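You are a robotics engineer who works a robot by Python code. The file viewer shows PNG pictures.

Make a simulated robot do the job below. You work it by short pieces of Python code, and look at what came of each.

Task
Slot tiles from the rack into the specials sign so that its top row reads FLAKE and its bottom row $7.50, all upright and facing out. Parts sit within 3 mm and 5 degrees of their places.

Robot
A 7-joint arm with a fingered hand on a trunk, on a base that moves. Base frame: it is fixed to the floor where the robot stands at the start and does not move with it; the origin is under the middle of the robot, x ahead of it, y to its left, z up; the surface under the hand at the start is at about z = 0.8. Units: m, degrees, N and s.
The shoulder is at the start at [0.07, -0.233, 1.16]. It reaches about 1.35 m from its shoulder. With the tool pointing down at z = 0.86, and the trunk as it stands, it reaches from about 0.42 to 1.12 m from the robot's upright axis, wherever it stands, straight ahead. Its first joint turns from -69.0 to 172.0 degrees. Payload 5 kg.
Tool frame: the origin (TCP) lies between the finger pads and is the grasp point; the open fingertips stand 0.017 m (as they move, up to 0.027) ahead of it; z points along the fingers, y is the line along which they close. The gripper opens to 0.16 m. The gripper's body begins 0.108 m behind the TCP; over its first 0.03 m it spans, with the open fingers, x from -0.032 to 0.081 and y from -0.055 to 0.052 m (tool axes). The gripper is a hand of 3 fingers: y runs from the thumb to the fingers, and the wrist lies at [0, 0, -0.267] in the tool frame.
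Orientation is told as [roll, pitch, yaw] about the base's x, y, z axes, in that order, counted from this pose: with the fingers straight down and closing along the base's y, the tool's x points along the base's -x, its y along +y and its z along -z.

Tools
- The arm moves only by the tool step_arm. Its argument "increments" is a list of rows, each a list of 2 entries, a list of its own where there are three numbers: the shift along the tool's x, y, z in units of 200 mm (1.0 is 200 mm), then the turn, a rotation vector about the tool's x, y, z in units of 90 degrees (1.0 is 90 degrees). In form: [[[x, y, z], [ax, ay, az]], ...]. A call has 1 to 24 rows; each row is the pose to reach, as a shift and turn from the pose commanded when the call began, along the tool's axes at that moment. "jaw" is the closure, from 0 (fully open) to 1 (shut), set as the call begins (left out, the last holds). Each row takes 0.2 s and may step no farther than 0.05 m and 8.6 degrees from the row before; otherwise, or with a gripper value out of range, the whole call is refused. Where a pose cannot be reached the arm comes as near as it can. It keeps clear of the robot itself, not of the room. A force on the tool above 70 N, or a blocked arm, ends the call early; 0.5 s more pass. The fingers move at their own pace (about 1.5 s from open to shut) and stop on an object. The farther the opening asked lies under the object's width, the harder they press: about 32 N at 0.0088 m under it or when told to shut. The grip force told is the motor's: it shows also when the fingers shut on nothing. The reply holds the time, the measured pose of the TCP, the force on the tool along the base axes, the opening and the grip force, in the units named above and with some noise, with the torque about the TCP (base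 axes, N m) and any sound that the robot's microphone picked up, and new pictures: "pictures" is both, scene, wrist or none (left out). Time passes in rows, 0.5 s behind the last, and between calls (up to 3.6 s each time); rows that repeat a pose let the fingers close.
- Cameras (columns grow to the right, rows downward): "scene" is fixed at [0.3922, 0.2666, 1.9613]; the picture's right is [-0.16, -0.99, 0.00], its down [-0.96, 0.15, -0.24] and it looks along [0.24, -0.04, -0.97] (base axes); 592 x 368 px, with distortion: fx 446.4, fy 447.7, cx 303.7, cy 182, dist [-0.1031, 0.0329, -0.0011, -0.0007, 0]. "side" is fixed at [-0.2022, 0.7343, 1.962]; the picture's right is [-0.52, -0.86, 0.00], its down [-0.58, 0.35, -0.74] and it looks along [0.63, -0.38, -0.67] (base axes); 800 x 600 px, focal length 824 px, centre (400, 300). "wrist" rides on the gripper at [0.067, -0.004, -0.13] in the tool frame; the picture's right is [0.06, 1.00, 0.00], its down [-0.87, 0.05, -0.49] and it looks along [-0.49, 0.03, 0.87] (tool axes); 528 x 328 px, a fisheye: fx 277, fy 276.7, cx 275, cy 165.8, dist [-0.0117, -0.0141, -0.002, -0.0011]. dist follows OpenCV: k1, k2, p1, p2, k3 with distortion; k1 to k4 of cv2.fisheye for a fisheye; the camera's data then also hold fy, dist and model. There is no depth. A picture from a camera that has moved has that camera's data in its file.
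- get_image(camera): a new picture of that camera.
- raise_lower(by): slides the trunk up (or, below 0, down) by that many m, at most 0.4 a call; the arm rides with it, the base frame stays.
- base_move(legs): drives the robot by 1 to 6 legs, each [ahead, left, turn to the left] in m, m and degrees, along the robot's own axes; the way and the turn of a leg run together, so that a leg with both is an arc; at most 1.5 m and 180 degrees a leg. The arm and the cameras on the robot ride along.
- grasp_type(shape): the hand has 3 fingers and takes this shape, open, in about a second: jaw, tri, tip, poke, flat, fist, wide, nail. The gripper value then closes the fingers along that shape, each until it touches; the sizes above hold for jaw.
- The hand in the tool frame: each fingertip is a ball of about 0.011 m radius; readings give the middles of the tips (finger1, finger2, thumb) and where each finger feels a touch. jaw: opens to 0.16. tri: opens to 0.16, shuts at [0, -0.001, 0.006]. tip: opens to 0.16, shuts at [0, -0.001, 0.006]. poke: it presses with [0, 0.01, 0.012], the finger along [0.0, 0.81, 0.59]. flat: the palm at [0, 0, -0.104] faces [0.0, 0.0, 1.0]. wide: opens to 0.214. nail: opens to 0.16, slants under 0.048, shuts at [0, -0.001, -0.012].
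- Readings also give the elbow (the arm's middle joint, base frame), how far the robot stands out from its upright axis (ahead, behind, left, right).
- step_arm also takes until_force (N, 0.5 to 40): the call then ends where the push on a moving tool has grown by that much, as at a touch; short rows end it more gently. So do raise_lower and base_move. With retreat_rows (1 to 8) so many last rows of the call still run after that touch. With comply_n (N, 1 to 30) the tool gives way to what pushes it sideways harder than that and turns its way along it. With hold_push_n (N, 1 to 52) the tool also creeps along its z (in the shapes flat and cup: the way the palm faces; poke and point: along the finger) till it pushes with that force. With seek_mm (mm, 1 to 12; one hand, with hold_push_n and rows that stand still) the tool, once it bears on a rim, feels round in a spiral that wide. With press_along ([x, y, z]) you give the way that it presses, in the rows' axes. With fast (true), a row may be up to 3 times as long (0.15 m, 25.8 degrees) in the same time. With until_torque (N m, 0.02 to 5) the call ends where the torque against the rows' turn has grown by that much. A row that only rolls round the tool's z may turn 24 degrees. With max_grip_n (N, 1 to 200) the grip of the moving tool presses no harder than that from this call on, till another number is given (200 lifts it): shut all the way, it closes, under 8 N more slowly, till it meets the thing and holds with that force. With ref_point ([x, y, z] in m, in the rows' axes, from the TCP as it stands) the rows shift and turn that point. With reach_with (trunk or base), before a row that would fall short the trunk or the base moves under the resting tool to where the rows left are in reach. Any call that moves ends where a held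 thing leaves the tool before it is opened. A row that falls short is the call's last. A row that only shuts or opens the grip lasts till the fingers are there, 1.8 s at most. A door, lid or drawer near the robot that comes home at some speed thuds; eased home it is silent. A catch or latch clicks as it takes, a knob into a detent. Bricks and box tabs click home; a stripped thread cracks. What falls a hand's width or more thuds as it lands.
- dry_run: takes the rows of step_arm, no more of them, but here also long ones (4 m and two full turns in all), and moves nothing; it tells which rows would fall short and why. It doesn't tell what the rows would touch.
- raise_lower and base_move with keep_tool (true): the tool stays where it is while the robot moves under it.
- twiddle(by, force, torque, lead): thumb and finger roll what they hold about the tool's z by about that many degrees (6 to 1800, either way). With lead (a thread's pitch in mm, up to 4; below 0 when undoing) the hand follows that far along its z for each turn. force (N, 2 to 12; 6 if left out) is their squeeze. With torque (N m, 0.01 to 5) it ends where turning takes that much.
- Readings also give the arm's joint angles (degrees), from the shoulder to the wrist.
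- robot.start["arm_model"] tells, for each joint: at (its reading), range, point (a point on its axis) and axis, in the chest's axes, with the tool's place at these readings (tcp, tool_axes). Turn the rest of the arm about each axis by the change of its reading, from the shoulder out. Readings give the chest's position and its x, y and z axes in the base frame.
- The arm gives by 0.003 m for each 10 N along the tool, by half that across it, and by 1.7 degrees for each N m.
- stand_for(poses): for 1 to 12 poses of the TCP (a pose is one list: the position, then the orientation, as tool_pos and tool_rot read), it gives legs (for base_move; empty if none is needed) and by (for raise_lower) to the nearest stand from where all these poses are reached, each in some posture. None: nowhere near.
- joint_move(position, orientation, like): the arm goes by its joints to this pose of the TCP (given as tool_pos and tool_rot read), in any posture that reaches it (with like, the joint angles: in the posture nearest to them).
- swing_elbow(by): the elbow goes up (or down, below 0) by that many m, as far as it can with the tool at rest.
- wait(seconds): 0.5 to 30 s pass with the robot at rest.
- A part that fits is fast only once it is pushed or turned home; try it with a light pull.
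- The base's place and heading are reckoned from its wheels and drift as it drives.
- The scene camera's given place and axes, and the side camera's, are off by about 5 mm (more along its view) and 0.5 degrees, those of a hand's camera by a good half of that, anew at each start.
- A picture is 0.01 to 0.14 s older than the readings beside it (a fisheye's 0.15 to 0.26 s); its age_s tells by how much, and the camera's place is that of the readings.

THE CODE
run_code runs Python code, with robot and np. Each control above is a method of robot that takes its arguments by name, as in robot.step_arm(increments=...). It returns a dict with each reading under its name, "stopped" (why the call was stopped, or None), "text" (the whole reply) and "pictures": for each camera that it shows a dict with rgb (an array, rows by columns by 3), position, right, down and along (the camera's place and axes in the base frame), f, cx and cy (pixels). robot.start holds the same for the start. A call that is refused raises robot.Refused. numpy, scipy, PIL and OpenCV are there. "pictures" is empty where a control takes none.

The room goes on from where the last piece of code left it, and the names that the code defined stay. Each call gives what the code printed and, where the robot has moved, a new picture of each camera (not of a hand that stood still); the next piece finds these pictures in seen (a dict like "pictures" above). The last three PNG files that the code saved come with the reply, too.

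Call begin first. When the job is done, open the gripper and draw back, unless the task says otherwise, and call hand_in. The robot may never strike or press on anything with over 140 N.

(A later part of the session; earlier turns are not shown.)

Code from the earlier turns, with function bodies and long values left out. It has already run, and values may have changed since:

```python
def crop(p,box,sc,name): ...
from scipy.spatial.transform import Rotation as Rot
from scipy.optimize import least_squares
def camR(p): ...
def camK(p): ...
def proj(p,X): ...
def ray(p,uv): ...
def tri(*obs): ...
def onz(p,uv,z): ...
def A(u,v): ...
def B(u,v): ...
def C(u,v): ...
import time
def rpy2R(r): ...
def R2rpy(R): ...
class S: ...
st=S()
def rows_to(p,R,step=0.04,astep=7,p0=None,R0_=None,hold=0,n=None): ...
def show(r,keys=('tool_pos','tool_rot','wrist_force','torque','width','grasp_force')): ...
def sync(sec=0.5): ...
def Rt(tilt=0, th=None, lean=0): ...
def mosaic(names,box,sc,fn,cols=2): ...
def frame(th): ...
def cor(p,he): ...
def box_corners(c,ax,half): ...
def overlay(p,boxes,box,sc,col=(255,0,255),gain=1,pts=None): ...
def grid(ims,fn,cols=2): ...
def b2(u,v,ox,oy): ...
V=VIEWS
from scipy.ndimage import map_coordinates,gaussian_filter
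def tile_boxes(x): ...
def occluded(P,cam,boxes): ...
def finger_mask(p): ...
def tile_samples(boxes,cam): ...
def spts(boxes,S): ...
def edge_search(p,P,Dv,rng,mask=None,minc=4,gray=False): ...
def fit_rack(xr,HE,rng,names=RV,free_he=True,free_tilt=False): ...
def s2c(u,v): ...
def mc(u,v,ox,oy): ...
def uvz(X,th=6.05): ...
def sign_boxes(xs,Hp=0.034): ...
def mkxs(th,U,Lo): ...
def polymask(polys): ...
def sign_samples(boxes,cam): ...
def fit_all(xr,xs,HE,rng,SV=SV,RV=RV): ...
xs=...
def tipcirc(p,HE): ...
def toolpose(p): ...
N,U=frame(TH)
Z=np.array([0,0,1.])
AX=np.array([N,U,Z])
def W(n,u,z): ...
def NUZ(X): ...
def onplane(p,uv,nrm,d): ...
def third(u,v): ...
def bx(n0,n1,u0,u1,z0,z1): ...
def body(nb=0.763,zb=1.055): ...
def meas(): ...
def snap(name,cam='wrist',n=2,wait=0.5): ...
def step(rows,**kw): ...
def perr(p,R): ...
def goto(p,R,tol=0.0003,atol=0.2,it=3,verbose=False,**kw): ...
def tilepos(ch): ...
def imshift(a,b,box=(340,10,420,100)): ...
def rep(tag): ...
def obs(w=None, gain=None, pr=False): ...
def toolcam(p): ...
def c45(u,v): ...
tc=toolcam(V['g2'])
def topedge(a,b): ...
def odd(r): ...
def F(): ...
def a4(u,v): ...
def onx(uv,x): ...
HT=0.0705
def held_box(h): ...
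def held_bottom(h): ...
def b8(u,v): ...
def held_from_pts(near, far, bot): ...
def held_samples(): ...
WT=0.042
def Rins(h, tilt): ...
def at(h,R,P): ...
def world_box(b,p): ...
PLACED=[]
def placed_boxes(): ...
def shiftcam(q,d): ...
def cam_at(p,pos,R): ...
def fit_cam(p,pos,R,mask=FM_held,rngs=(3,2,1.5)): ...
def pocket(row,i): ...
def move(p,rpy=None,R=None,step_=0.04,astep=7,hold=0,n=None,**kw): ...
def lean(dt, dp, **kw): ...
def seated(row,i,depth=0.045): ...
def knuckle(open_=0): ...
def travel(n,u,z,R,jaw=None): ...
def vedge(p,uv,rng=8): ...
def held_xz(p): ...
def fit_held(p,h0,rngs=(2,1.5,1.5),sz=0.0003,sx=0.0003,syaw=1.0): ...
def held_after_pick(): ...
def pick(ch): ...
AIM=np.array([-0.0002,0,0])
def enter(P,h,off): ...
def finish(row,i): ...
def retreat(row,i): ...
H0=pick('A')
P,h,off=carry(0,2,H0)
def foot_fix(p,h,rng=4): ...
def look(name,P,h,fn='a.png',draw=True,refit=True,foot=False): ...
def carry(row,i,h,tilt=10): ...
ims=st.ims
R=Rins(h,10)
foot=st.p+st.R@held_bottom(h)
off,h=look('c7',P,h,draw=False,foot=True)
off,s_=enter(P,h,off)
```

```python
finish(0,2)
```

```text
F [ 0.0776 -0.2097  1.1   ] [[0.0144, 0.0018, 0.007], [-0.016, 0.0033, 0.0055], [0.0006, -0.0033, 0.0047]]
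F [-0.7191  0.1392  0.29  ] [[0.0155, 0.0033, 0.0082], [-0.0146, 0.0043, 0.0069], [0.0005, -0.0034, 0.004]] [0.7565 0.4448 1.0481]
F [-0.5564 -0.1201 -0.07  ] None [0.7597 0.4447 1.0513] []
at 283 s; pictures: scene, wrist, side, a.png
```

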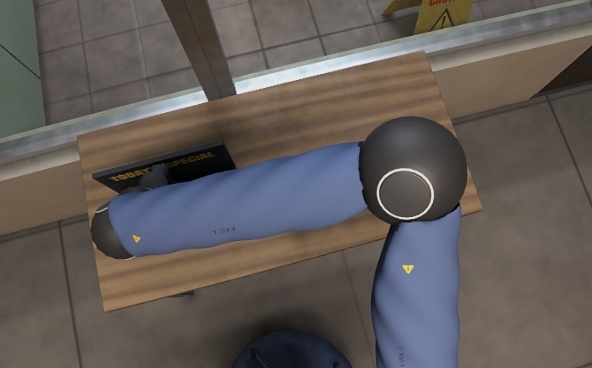

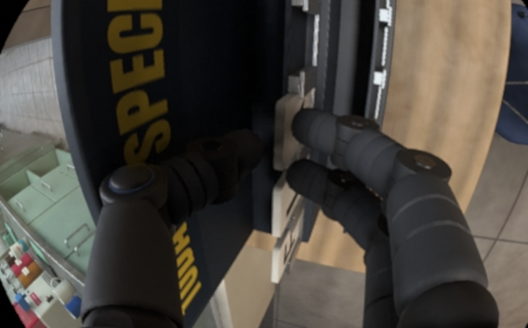

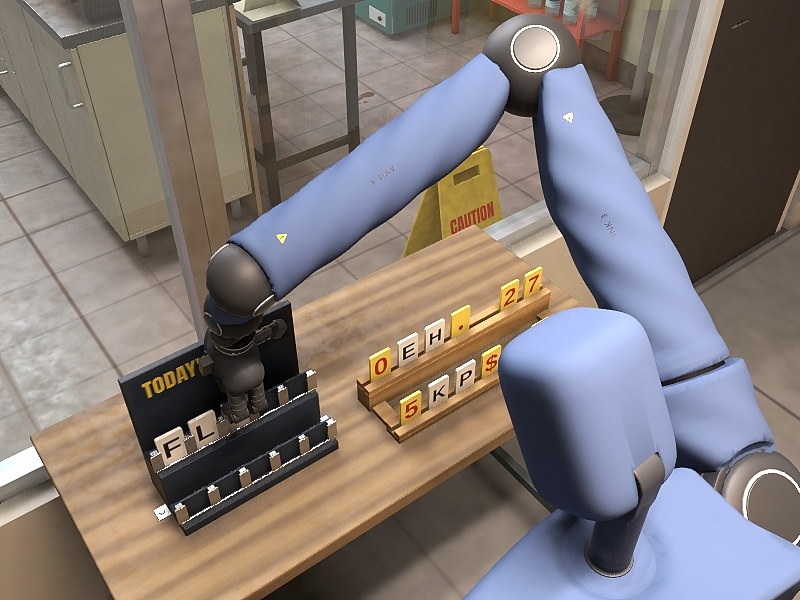

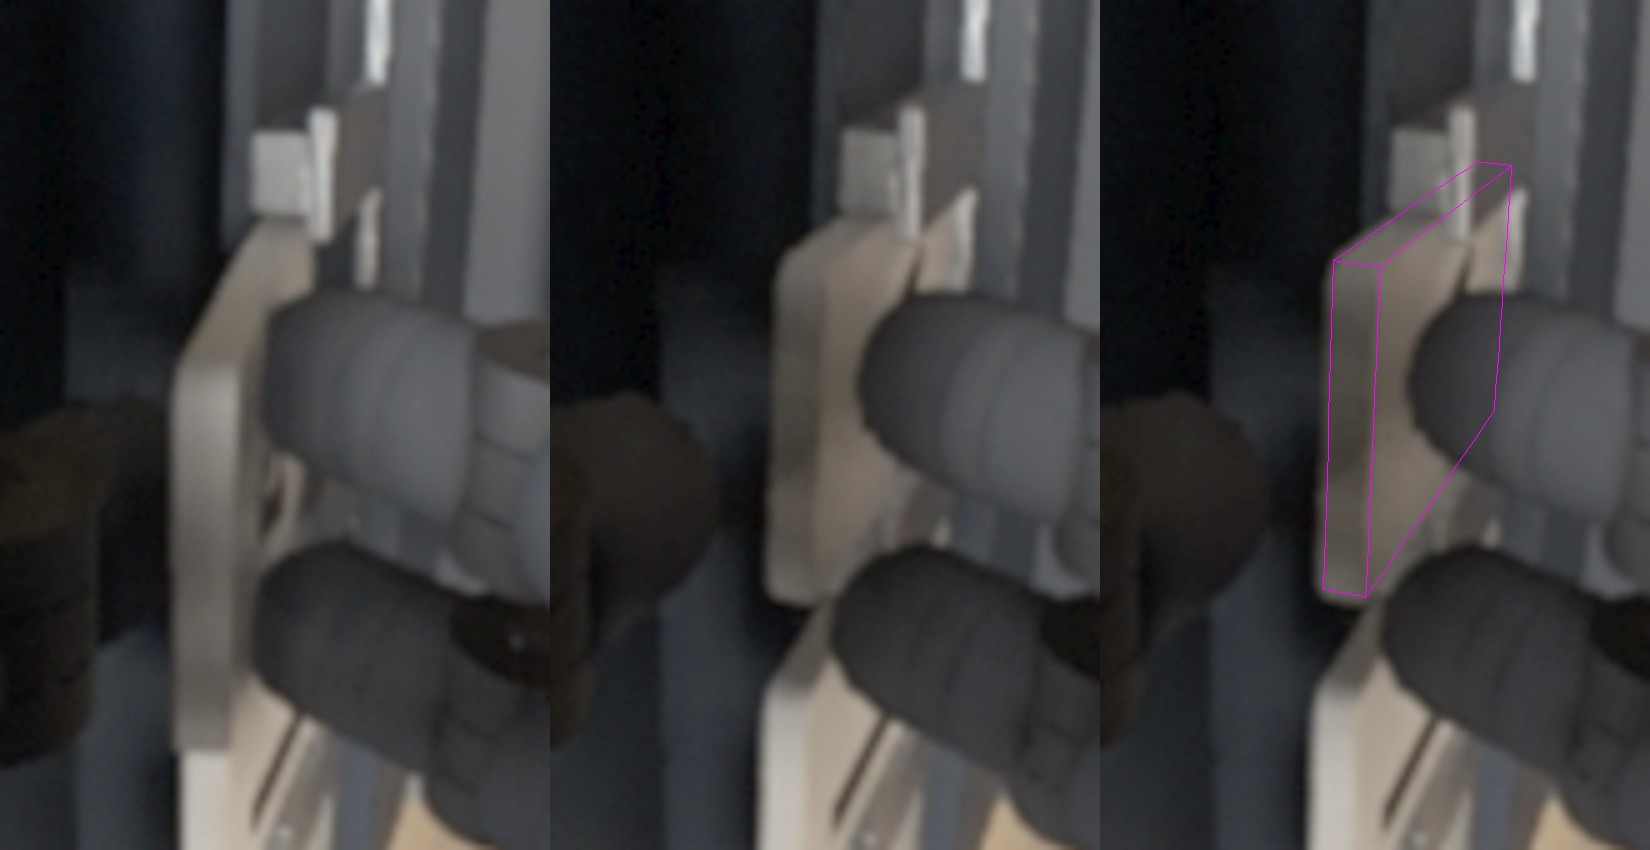

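```python
retreat(0,2)
H0=pick('K')
P,h,off=carry(0,3,H0)
```

```text
[136.2, 39.4, -124.3, 125.2, -68.2, 26.5, -15.5] [0.3807, -0.1901, 1.472]
wrist_force=[-0.3, 0.7, 0.3] | width=0.0016 | grasp_force=11.9 | touch=[[0.0152, 0.0013, 0.0055], [-0.0152, 0.0025, 0.0066], [0.0009, -0.0039, 0.0048]] 
wrist_force=[1.1, -0.4, -0.5] | width=0.0016 | grasp_force=11.7 | touch=[[0.0148, 0.0016, 0.0062], [-0.0148, 0.0023, 0.0061], [0.0, -0.0038, 0.0054]] 
xz [ 0.0006 -0.0108] [ 0.0008 -0.0118] [ 0.0005 -0.0113] edges [[124.4, 27.9], [201.1, 71.8], [124.9, 31.0], [202.3, 71.3], [125.1, 26.0], [202.1, 36.1]]
held [  0.7  -0.3 -11.9] [ 1.24 -0.03 -0.45] [ 0.7 -1.8 58.6] (32, 0.39, -0.49)
[132.0, 14.2, -107.4, 117.6, -66.5, 23.1, 8.5] [0.4653, 0.0362, 1.5203]
c20 foot off mm [ 3.67  2.21 21.19] yaw/roll [-0.3  -1.34] h [  0.7   0.6 -11.9] [ 4.8  -1.2   0.09] ((22, 0.16, 0.25), 49) cam [0.2 0.4 0.3] (14, 0.14) F [ 0.1  0.2 -0.1] kn [0.7592 0.3891 1.0723]
c9 foot off mm [-0.32 -0.23  8.85] yaw/roll [ 0.28 -0.04] h [  0.7   1.1 -11.8] [ 4.96 -1.26 -0.15] ((36, 0.19, 0.23), 58) cam [0.3 0.1 0. ] (14, 0.13) F [-0.2 -0.2 -0.2] kn [0.7554 0.3898 1.0603]
at 319 s; pictures: scene, wrist, side, a.png, b.png
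```

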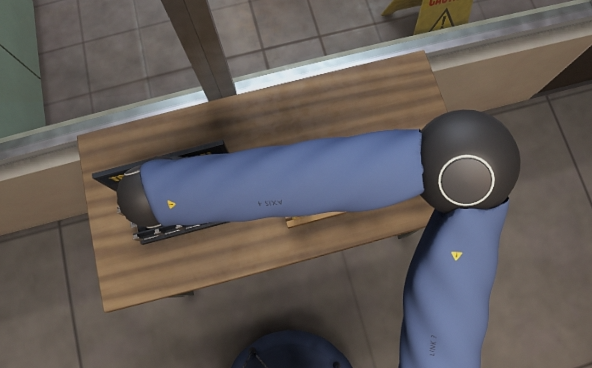

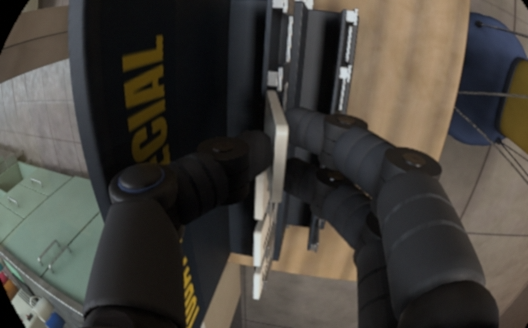

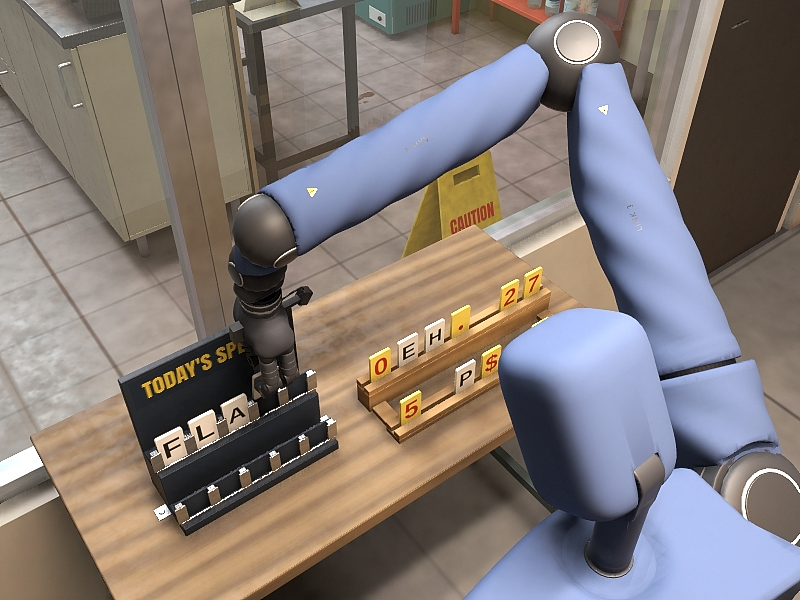

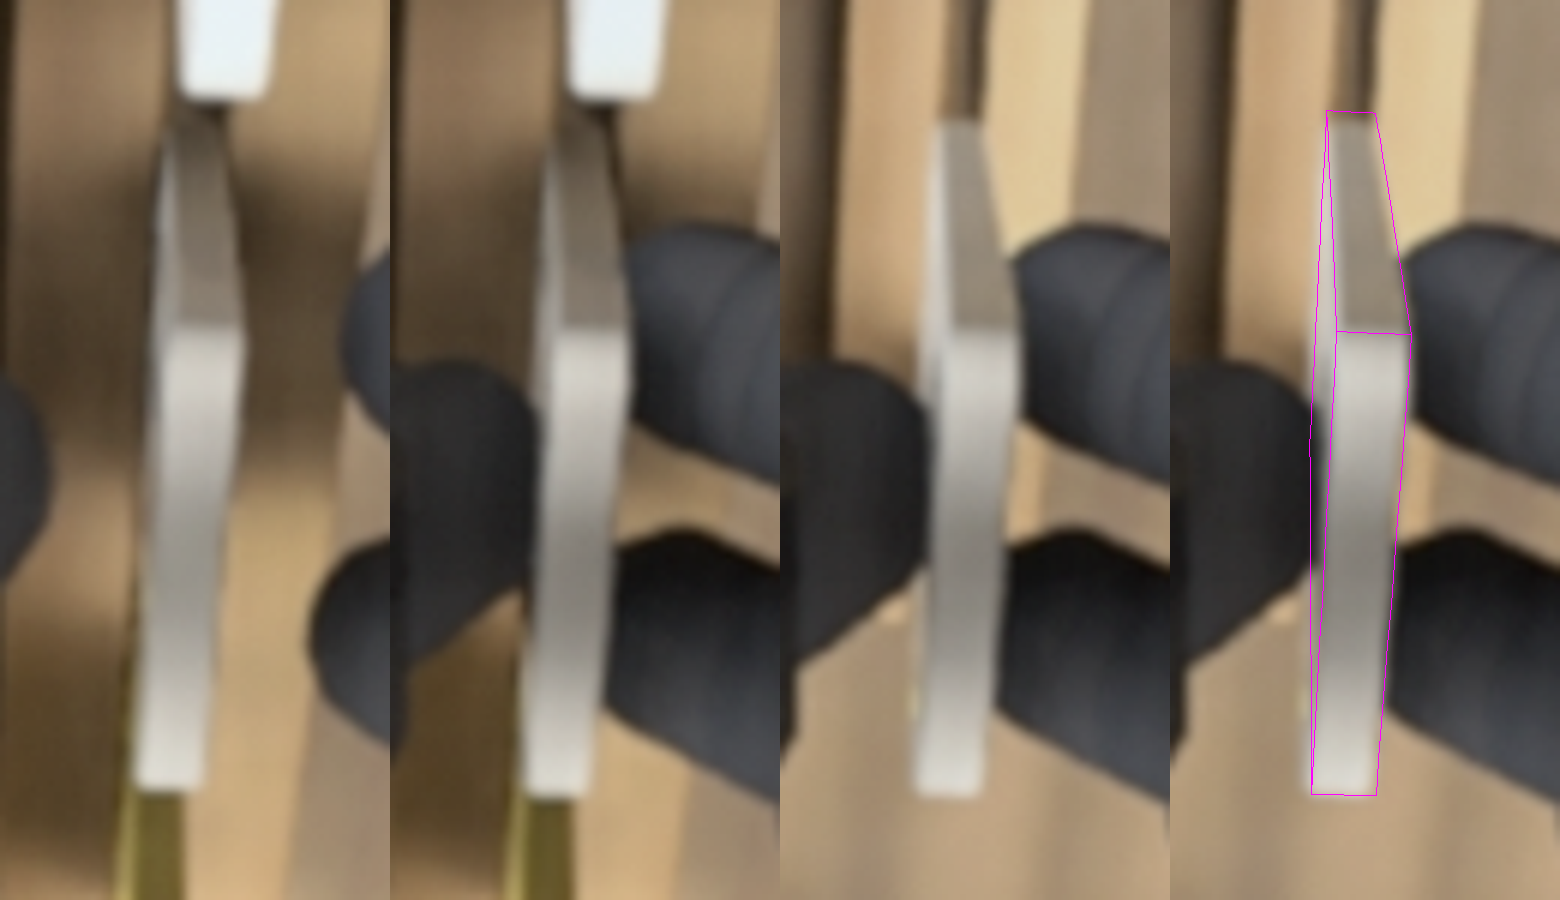

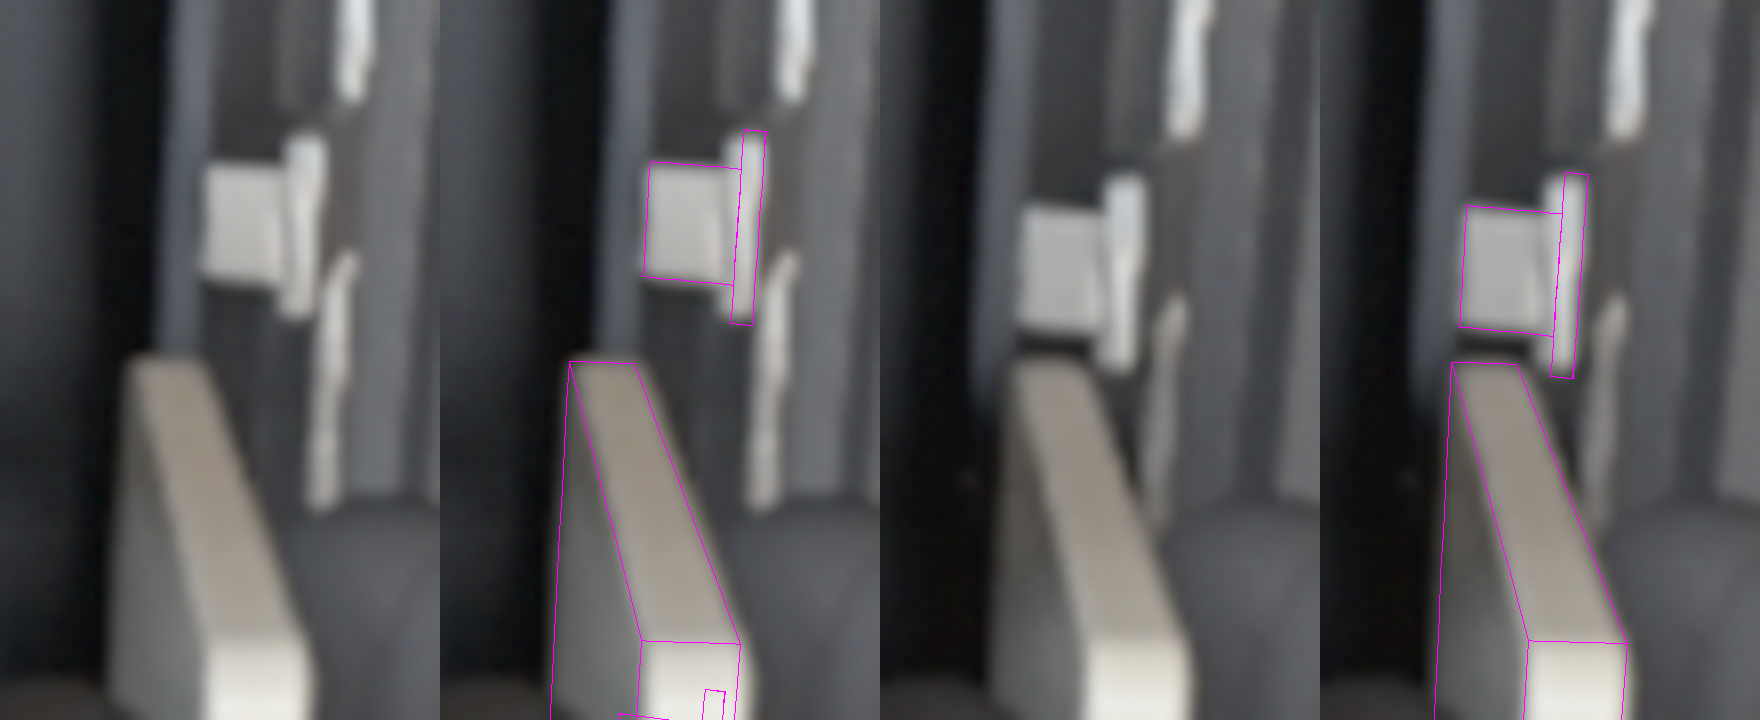

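```python
def relevel(P,h,off,dz=0.007,tt=12.2):
    R=Rins(h,tt-h[3]); foot=st.p+st.R@held_bottom(h)
    r=move(at(h,R,foot+AX.T@(AIM-off)+Z*dz),R=R,n=3,until_force=4)
    off,h=look('c7',P,h,fn='a.png',foot=True); return off,h
def lean_for(dp,kmax,open_=0,dmin=1):
    g=np.array([0,0,0.005])
    for dt in np.arange(dmin,12,0.25):
        R=Rot.from_rotvec(-U*np.radians(dt)).as_matrix()@st.R; p=st.p+st.R@g+dp-R@g
        if NUZ(p+R@np.array([0,-0.054-open_,-0.049]))[0]+0.012<=kmax: break
    return dt
def finish(row,i,k0=0.763):
    dp=W(0.002,0,-0.002); r=lean(lean_for(dp,k0-0.004),dp,n=2,max_grip_n=6); print('F',AX@np.array(r['wrist_force']),r.get('touch'))
    dp=W(0.002,0,-0.003); r=lean(lean_for(dp,k0-0.0065),dp,n=3); p=snap('f0'); print('F',AX@np.array(st.last['mean force']),st.last.get('touch'),knuckle())
    dp=W(0.003,0,0); r=lean(lean_for(dp,k0-0.003,0.004),dp,n=2,hold=1,jaw=0.92); p=snap('f1'); print('F',AX@np.array(st.last['mean force']),st.last.get('touch'),knuckle(0.004),odd(r),st.last['tool_rot'])
    q,d,e=fit_cam(p,st.p,st.R)
    b=np.array((230,50,340,220))
    grid([overlay(V['f0'],[],b,5,gain=1.5),overlay(p,[],b,5,gain=1.5),overlay(q,[seated(row,i)],b,5,gain=1.5)],'a.png',3)
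off,h=relevel(P,h,off)
off,s_=enter(P,h,off)
```

```text
c7 foot off mm [0.08 0.45 6.75] yaw/roll [ 0.37 -0.03] h [  0.7   1.1 -11.8] [ 4.83 -1.26 -0.36] ((34, 0.19, 0.23), 53) cam [ 0.7  0.4 -0.2] (14, 0.19) F [ 0.1 -0.5 -0. ] kn [0.7608 0.3899 1.057 ]
e3 foot off mm [0.39 0.24 3.42] yaw/roll [ 0.37 -0.09] h [  0.7   1.1 -11.8] [ 4.83 -1.26 -0.36] None cam [ 1.   0.6 -0.1] (13, 0.18) F [-0.2  0.1 -0.4] kn [0.7608 0.3894 1.0536]
e-5 foot off mm [ 0.74 -0.36 -4.14] yaw/roll [ 0.26 -0.1 ] h [  0.7   1.4 -11.8] [ 5.82 -1.26 -0.24] (31, 0.29, 0.19) cam [ 0.4 -0.   0.2] (13, 0.1) F [ 0.6 -0.5 -0.3] kn [0.7608 0.3894 1.0455]
at 324 s; pictures: scene, wrist, side, a.png, b.png
```

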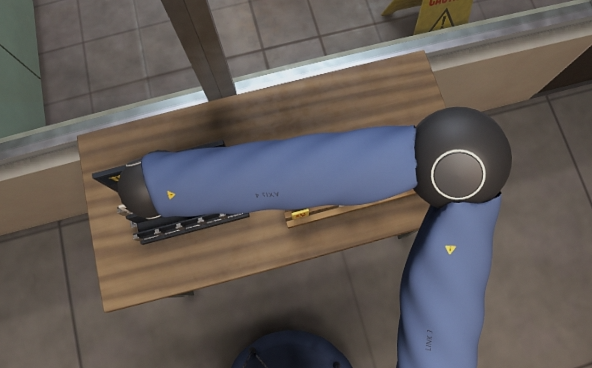

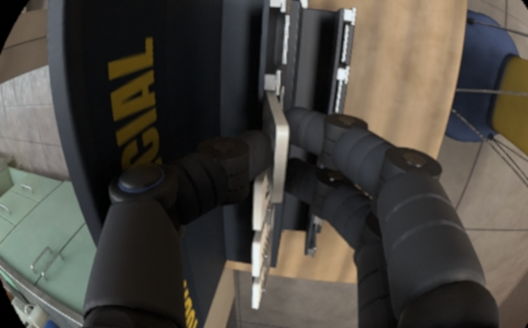

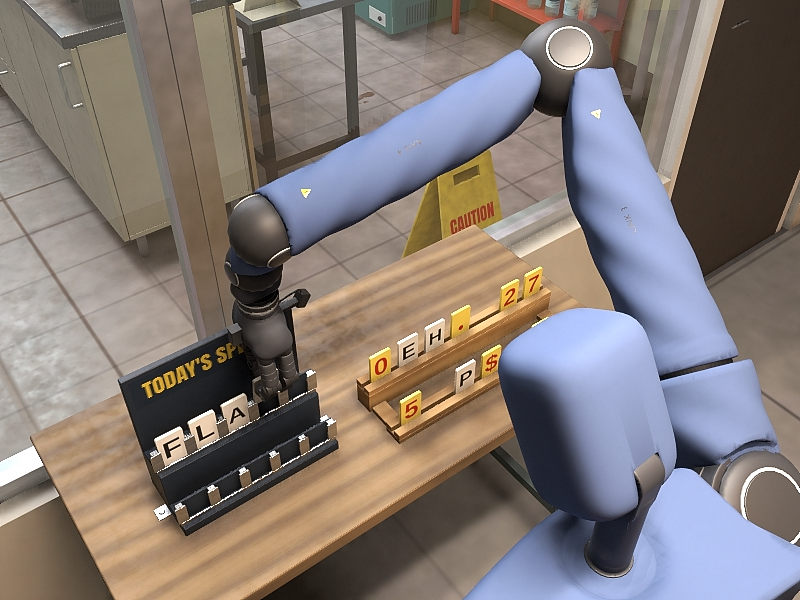

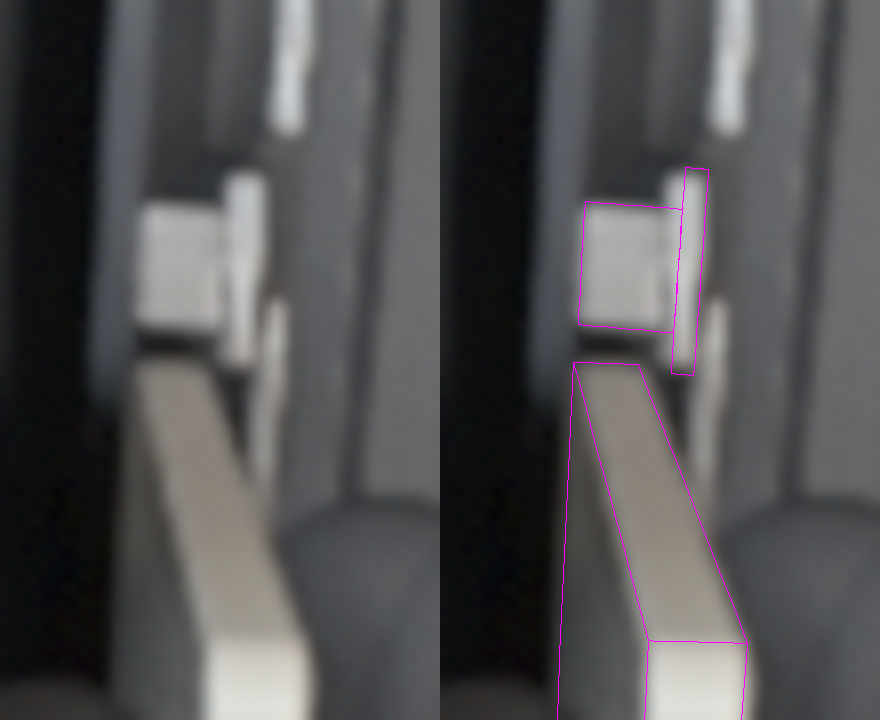

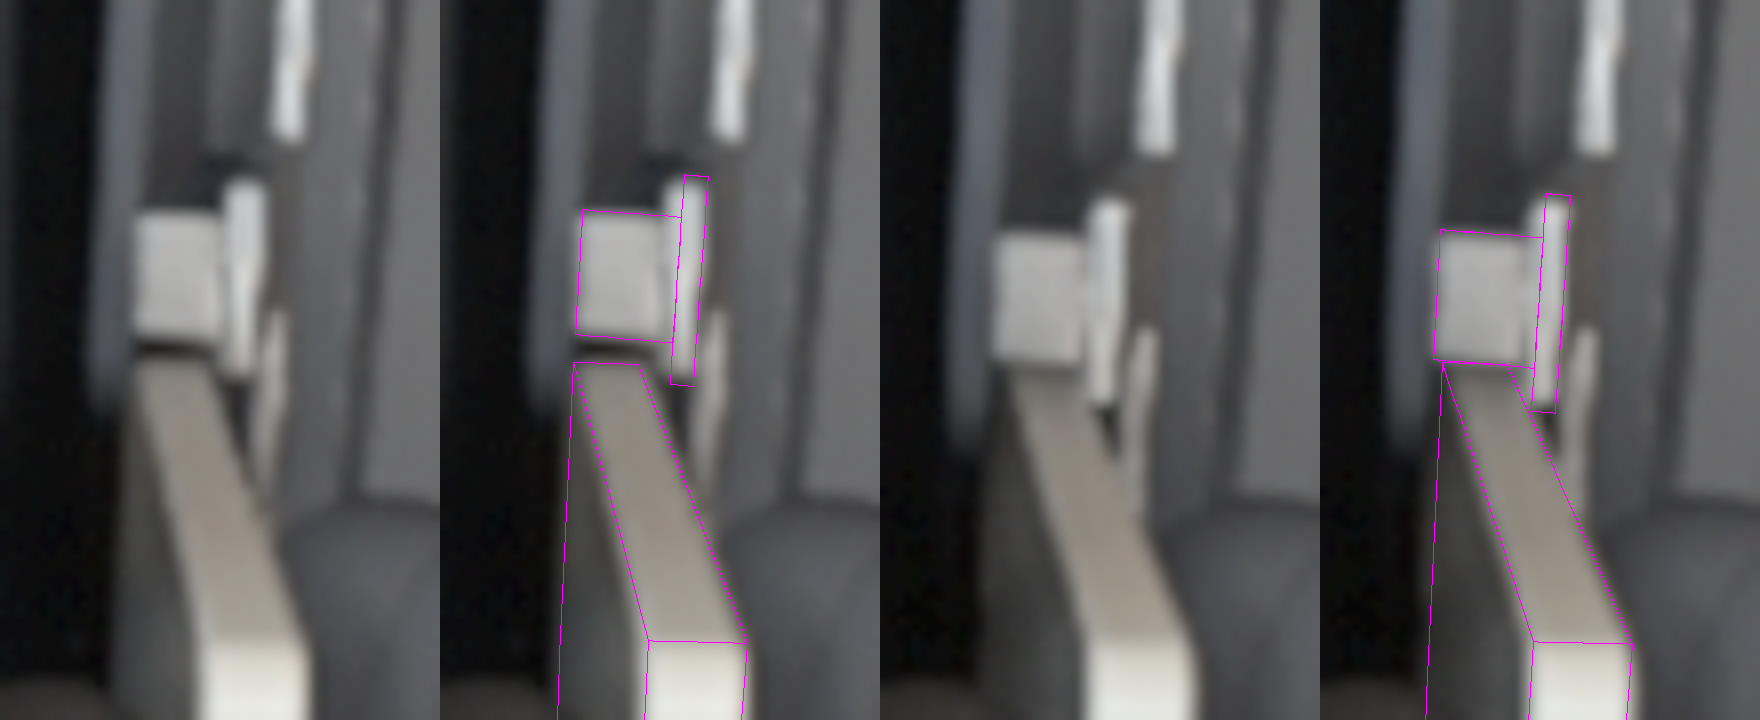

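```python
finish(0,3)
```

```text
F [-0.8497 -0.4099  1.7   ] [[0.0148, 0.0017, 0.0068], [-0.0146, 0.0019, 0.0061], [-0.0005, -0.0046, 0.0048]]
F [-0.1586 -0.9886  3.57  ] [[0.0155, 0.0015, 0.0068], [-0.0155, 0.0012, 0.0067], [0.0002, -0.0059, 0.0035]] [0.7562 0.3894 1.0462]
F [ 0.1072 -0.0319 -0.1   ] None [0.7598 0.3894 1.0492] [] [-17.7, 0.9, 95.9]
at 328 s; pictures: scene, wrist, side, a.png
```

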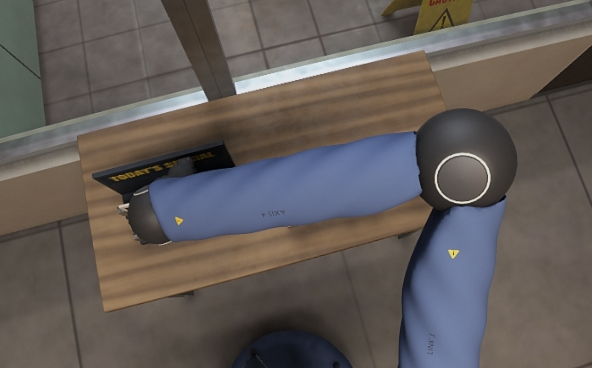

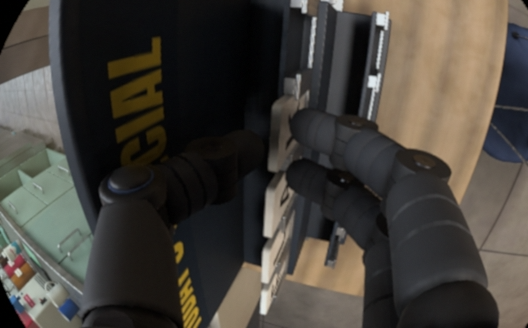

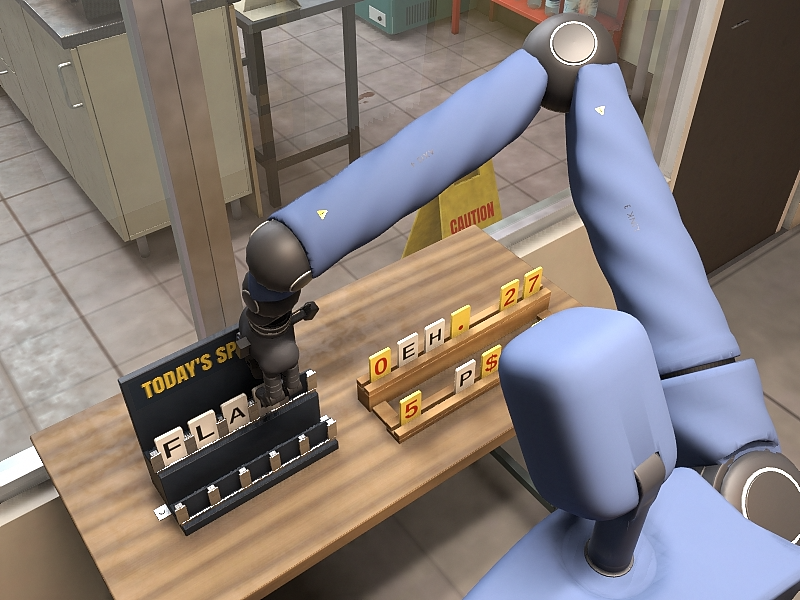

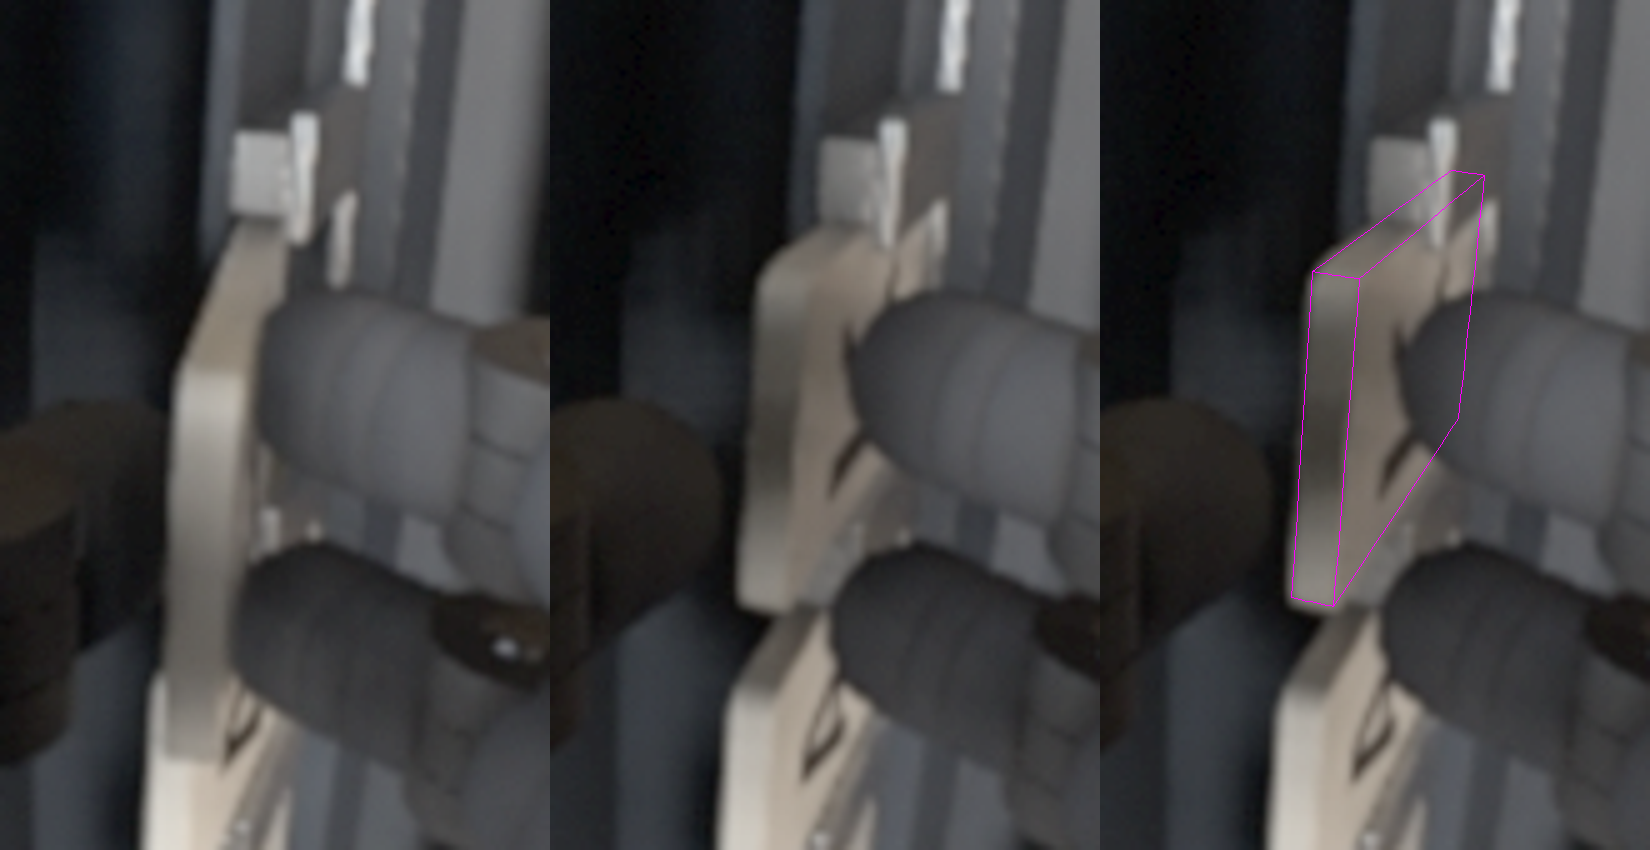

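```python
_ss=sign_samples
def sign_samples(boxes,cam):
    S=_ss(boxes,cam).tolist()
    for i in(10,22):
        for t in(-.3,.1,.5): S.append((i,t,1,1,0))
        S.append((i,.3,-1,1,0))
    return np.array(S,float)
def carry(row,i,h,tt=12.2):
    P=pocket(row,i); R=Rins(h,tt-h[3]); a=NUZ(at(h,R,P)); c=NUZ(st.p); zt=1.05
    travel(c[0],c[1],zt,st.R)
    travel(0.64,0.28,zt,R)
    r=travel(0.64,a[1],zt,R); print(r['joint angles'],r['elbow'])
    move(W(a[0],a[1],zt if row==0 else 1.0),R=R,step_=0.02); obs()
    r=move(at(h,R,P+Z*0.035),R=R,step_=0.012,until_force=4); obs()
    if r['stopped']: raise Exception('touch')
    r=move(at(h,R,P+Z*0.020),R=R,step_=0.008,until_force=4)
    if r['stopped']: raise Exception('touch')
    h,_=fit_held(snap('c20'),h,rngs=(4,3,2))
    off,h=look('c20',P,h,draw=False,foot=True); ims=st.ims
    R=Rins(h,tt-h[3]); foot=st.p+st.R@held_bottom(h)
    r=move(at(h,R,foot+AX.T@(AIM-off)+Z*0.009),R=R,step_=0.004,until_force=4)
    off,h=look('c9',P,h,draw=False,foot=True); grid(ims+st.ims,'b.png',4)
    return P,h,off
retreat(0,3)
H0=pick('E')
P,h,off=carry(0,4,H0)
```

```text
[131.4, 35.0, -123.4, 112.5, -70.6, 27.6, -23.5] [0.4255, -0.155, 1.4605]
wrist_force=[-0.9, -0.5, 0.5] | width=0.0028 | grasp_force=11.7 | touch=[[0.0157, 0.004, 0.0057], [-0.0155, 0.0052, 0.005], [-0.0003, -0.0019, 0.0046]] 
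wrist_force=[0.7, 0.5, -0.1] | width=0.0028 | grasp_force=12.4 | touch=[[0.0157, 0.0034, 0.0044], [-0.0152, 0.005, 0.0052], [-0.0002, -0.0026, 0.0047]] 
xz [ 0.0023 -0.0116] [ 0.0019 -0.0117] [ 0.0026 -0.0138] edges [[121.4, 29.8], [199.6, 54.6], [122.4, 14.0], [200.3, 22.2], [122.4, 14.8], [202.1, 58.1]]
held [  1.9   1.2 -11.6] [ 3.42 -0.11  2.63] [ 1.8 -3.  58.7] (26, 0.23, -0.75)
[133.2, 19.3, -110.1, 120.0, -66.2, 23.9, 2.0] [0.453, -0.01, 1.5242]
c20 foot off mm [ 0.08  1.49 20.21] yaw/roll [ 1.6  -0.27] h [  1.9   1.9 -11.7] [ 3.38 -0.51  1.  ] ((32, 0.35, 0.87), 70) cam [0.5 0.6 0.2] (14, 0.14) F [-0.3  0.3 -0.3] kn [0.7605 0.3374 1.0715]
c9 foot off mm [-0.69 -1.11  9.9 ] yaw/roll [0.76 0.17] h [  1.9   2.  -11.7] [ 3.06 -0.51  0.28] ((32, 0.24, 0.59), 84) cam [ 0.7 -0.2  1.1] (14, 0.2) F [-0.1  0.  -0.4] kn [0.7603 0.3353 1.0605]
at 363 s; pictures: scene, wrist, side, a.png, b.png
```

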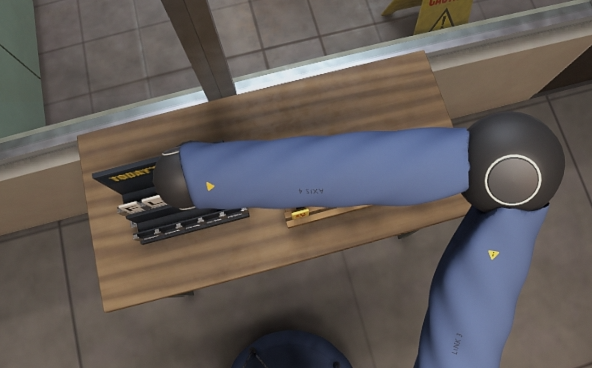

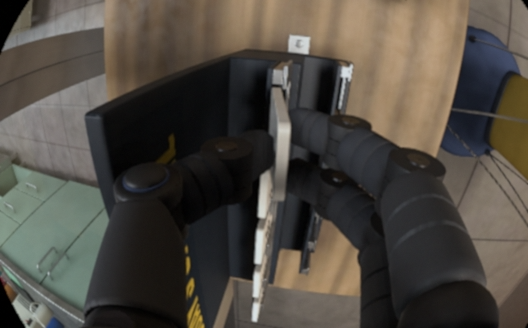

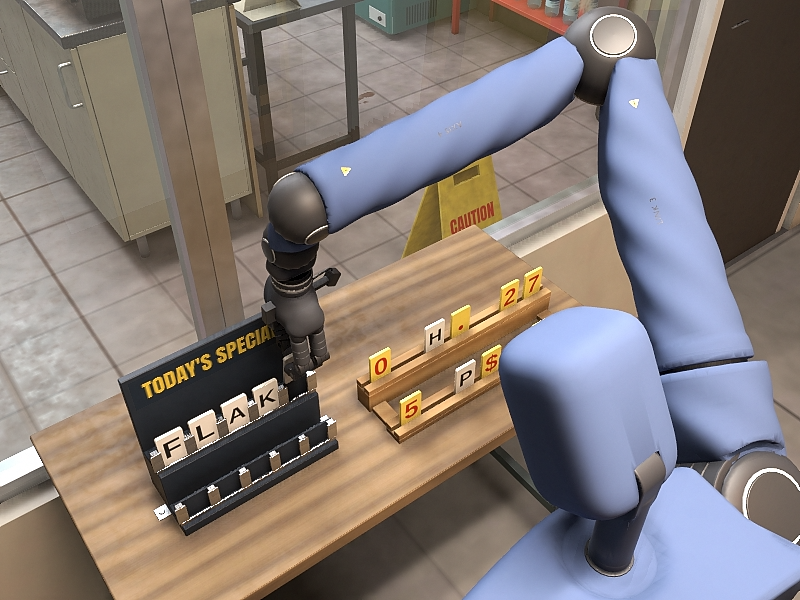

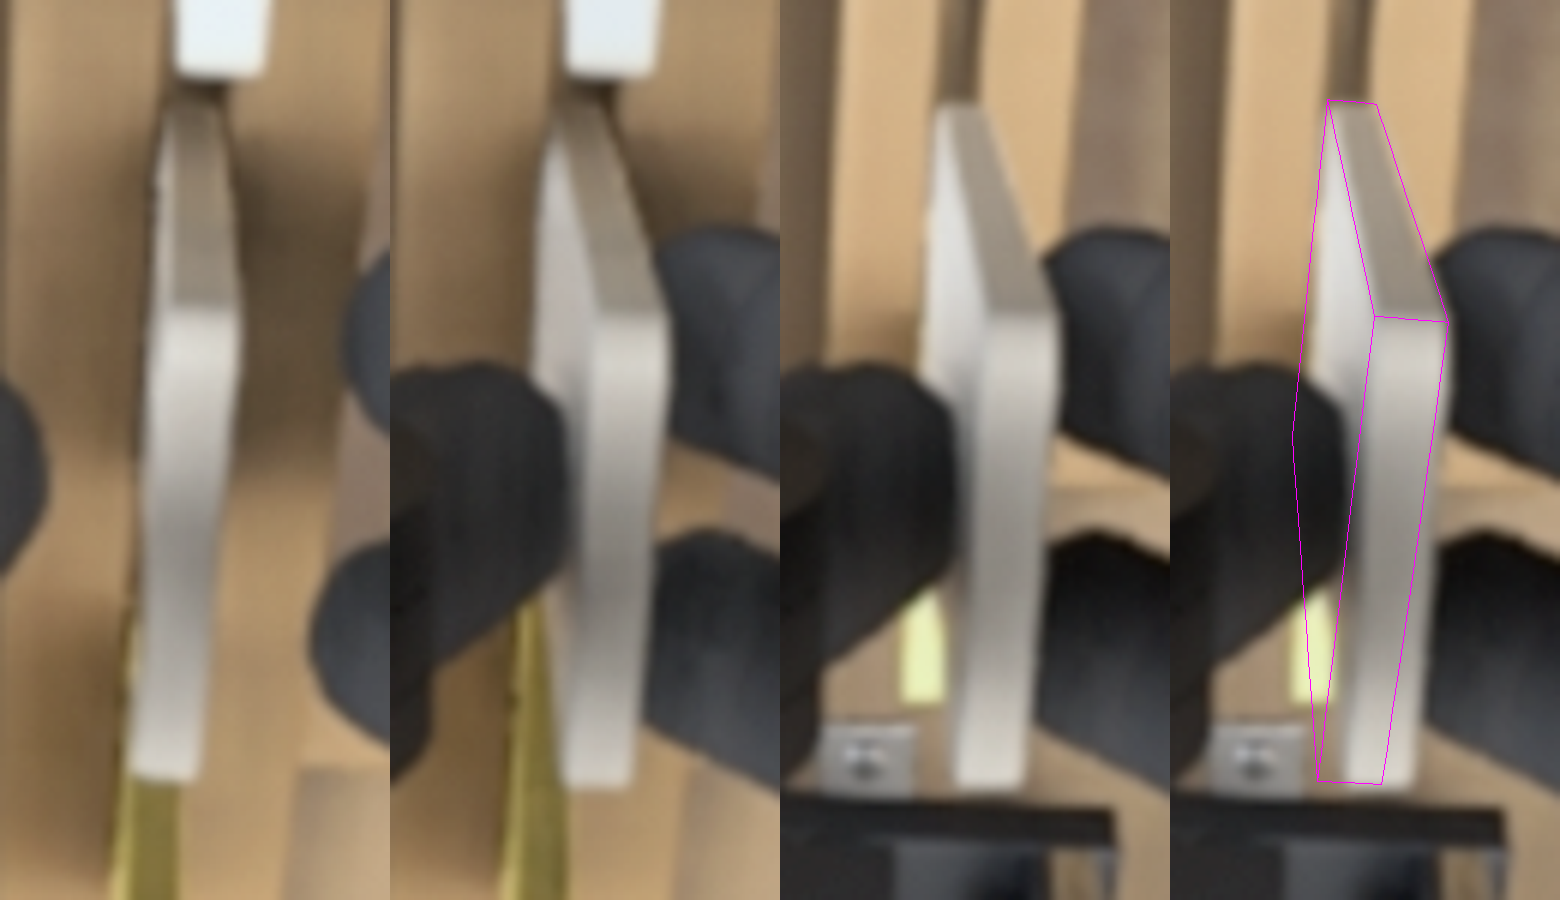

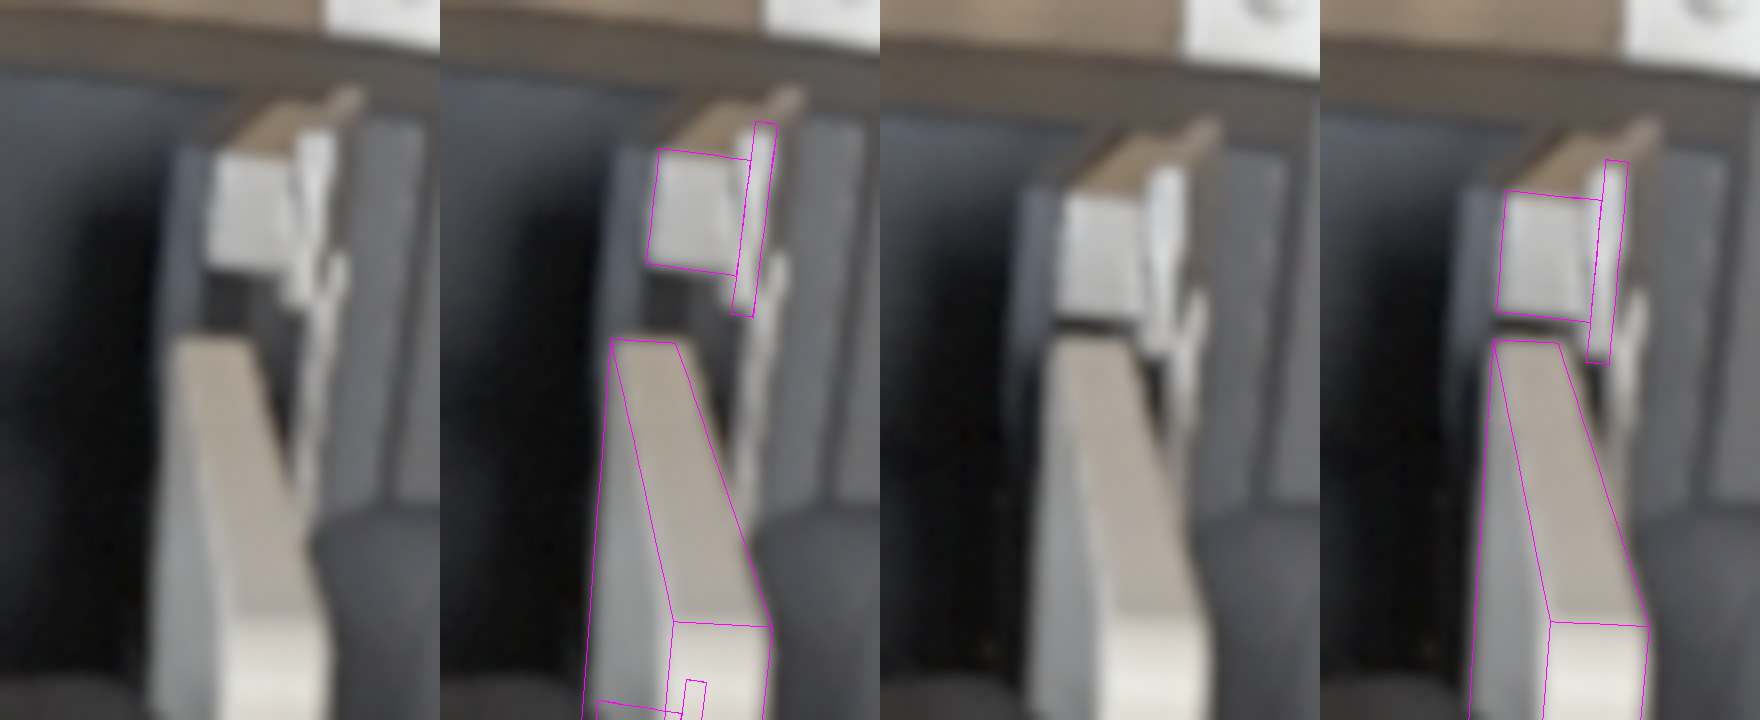

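```python
def held_global(p,h0):
    im=gaussian_filter(p['rgb'].astype(float),(0.7,0.7,0)); gx=np.linalg.norm(np.gradient(im,axis=1),axis=2); G=np.sqrt(gx)
    S=[]
    for t in np.linspace(-.9,.9,13): S+= [(0,1,t,1,1)]
    for t in np.linspace(-.9,.9,9): S+= [(0,-1,t,1,1)]
    for t in np.linspace(-.92,.8,11): S+=[(0,1,1,t,2),(0,-1,1,t,2)]
    S=np.array(S,float); best=[]
    for y in np.arange(-0.002,0.0041,0.0003):
        for rx in np.arange(0,7.1,0.35):
            for rz in np.arange(-4,2.1,0.6):
                h=np.array(h0,float); h[1],h[3],h[5]=y,rx,rz
                c,ax,hh=held_box(h); uv=proj(tc,c+(S[:,1:4]*hh)@ax)
                best.append((map_coordinates(G,[uv[:,1],uv[:,0]],order=1).mean(),y,rx,rz))
    s,y,rx,rz=max(best); h=np.array(h0,float); h[1],h[3],h[5]=y,rx,rz
    return fit_held(p,h,rngs=(1.5,1.2))
def held_view(p,h,b=np.array((245,70,310,220))):
    q=dict(tc); q['rgb']=p['rgb']; return [overlay(p,[],b,6,gain=1.3),overlay(q,[held_box(h)],b,6,gain=1.3)]
t0=time.time()
h1,e1=held_global(V['p2'],H0); h2,e2=held_global(V['c9'],h); print(h1,e1,h2,e2,time.time()-t0)
grid(held_view(V['p2'],h1)+held_view(V['c9'],h2),'a.png',4)
```

```text
[ 0.0019  0.0027 -0.0116  4.4308 -0.1903 -0.5303] (25, 0.27, 0.02) [ 0.002   0.0022 -0.0117  2.8092 -0.4742 -0.713 ] (31, 0.22, 0.38) 1.377181053161621
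at 363 s; pictures: a.png
```

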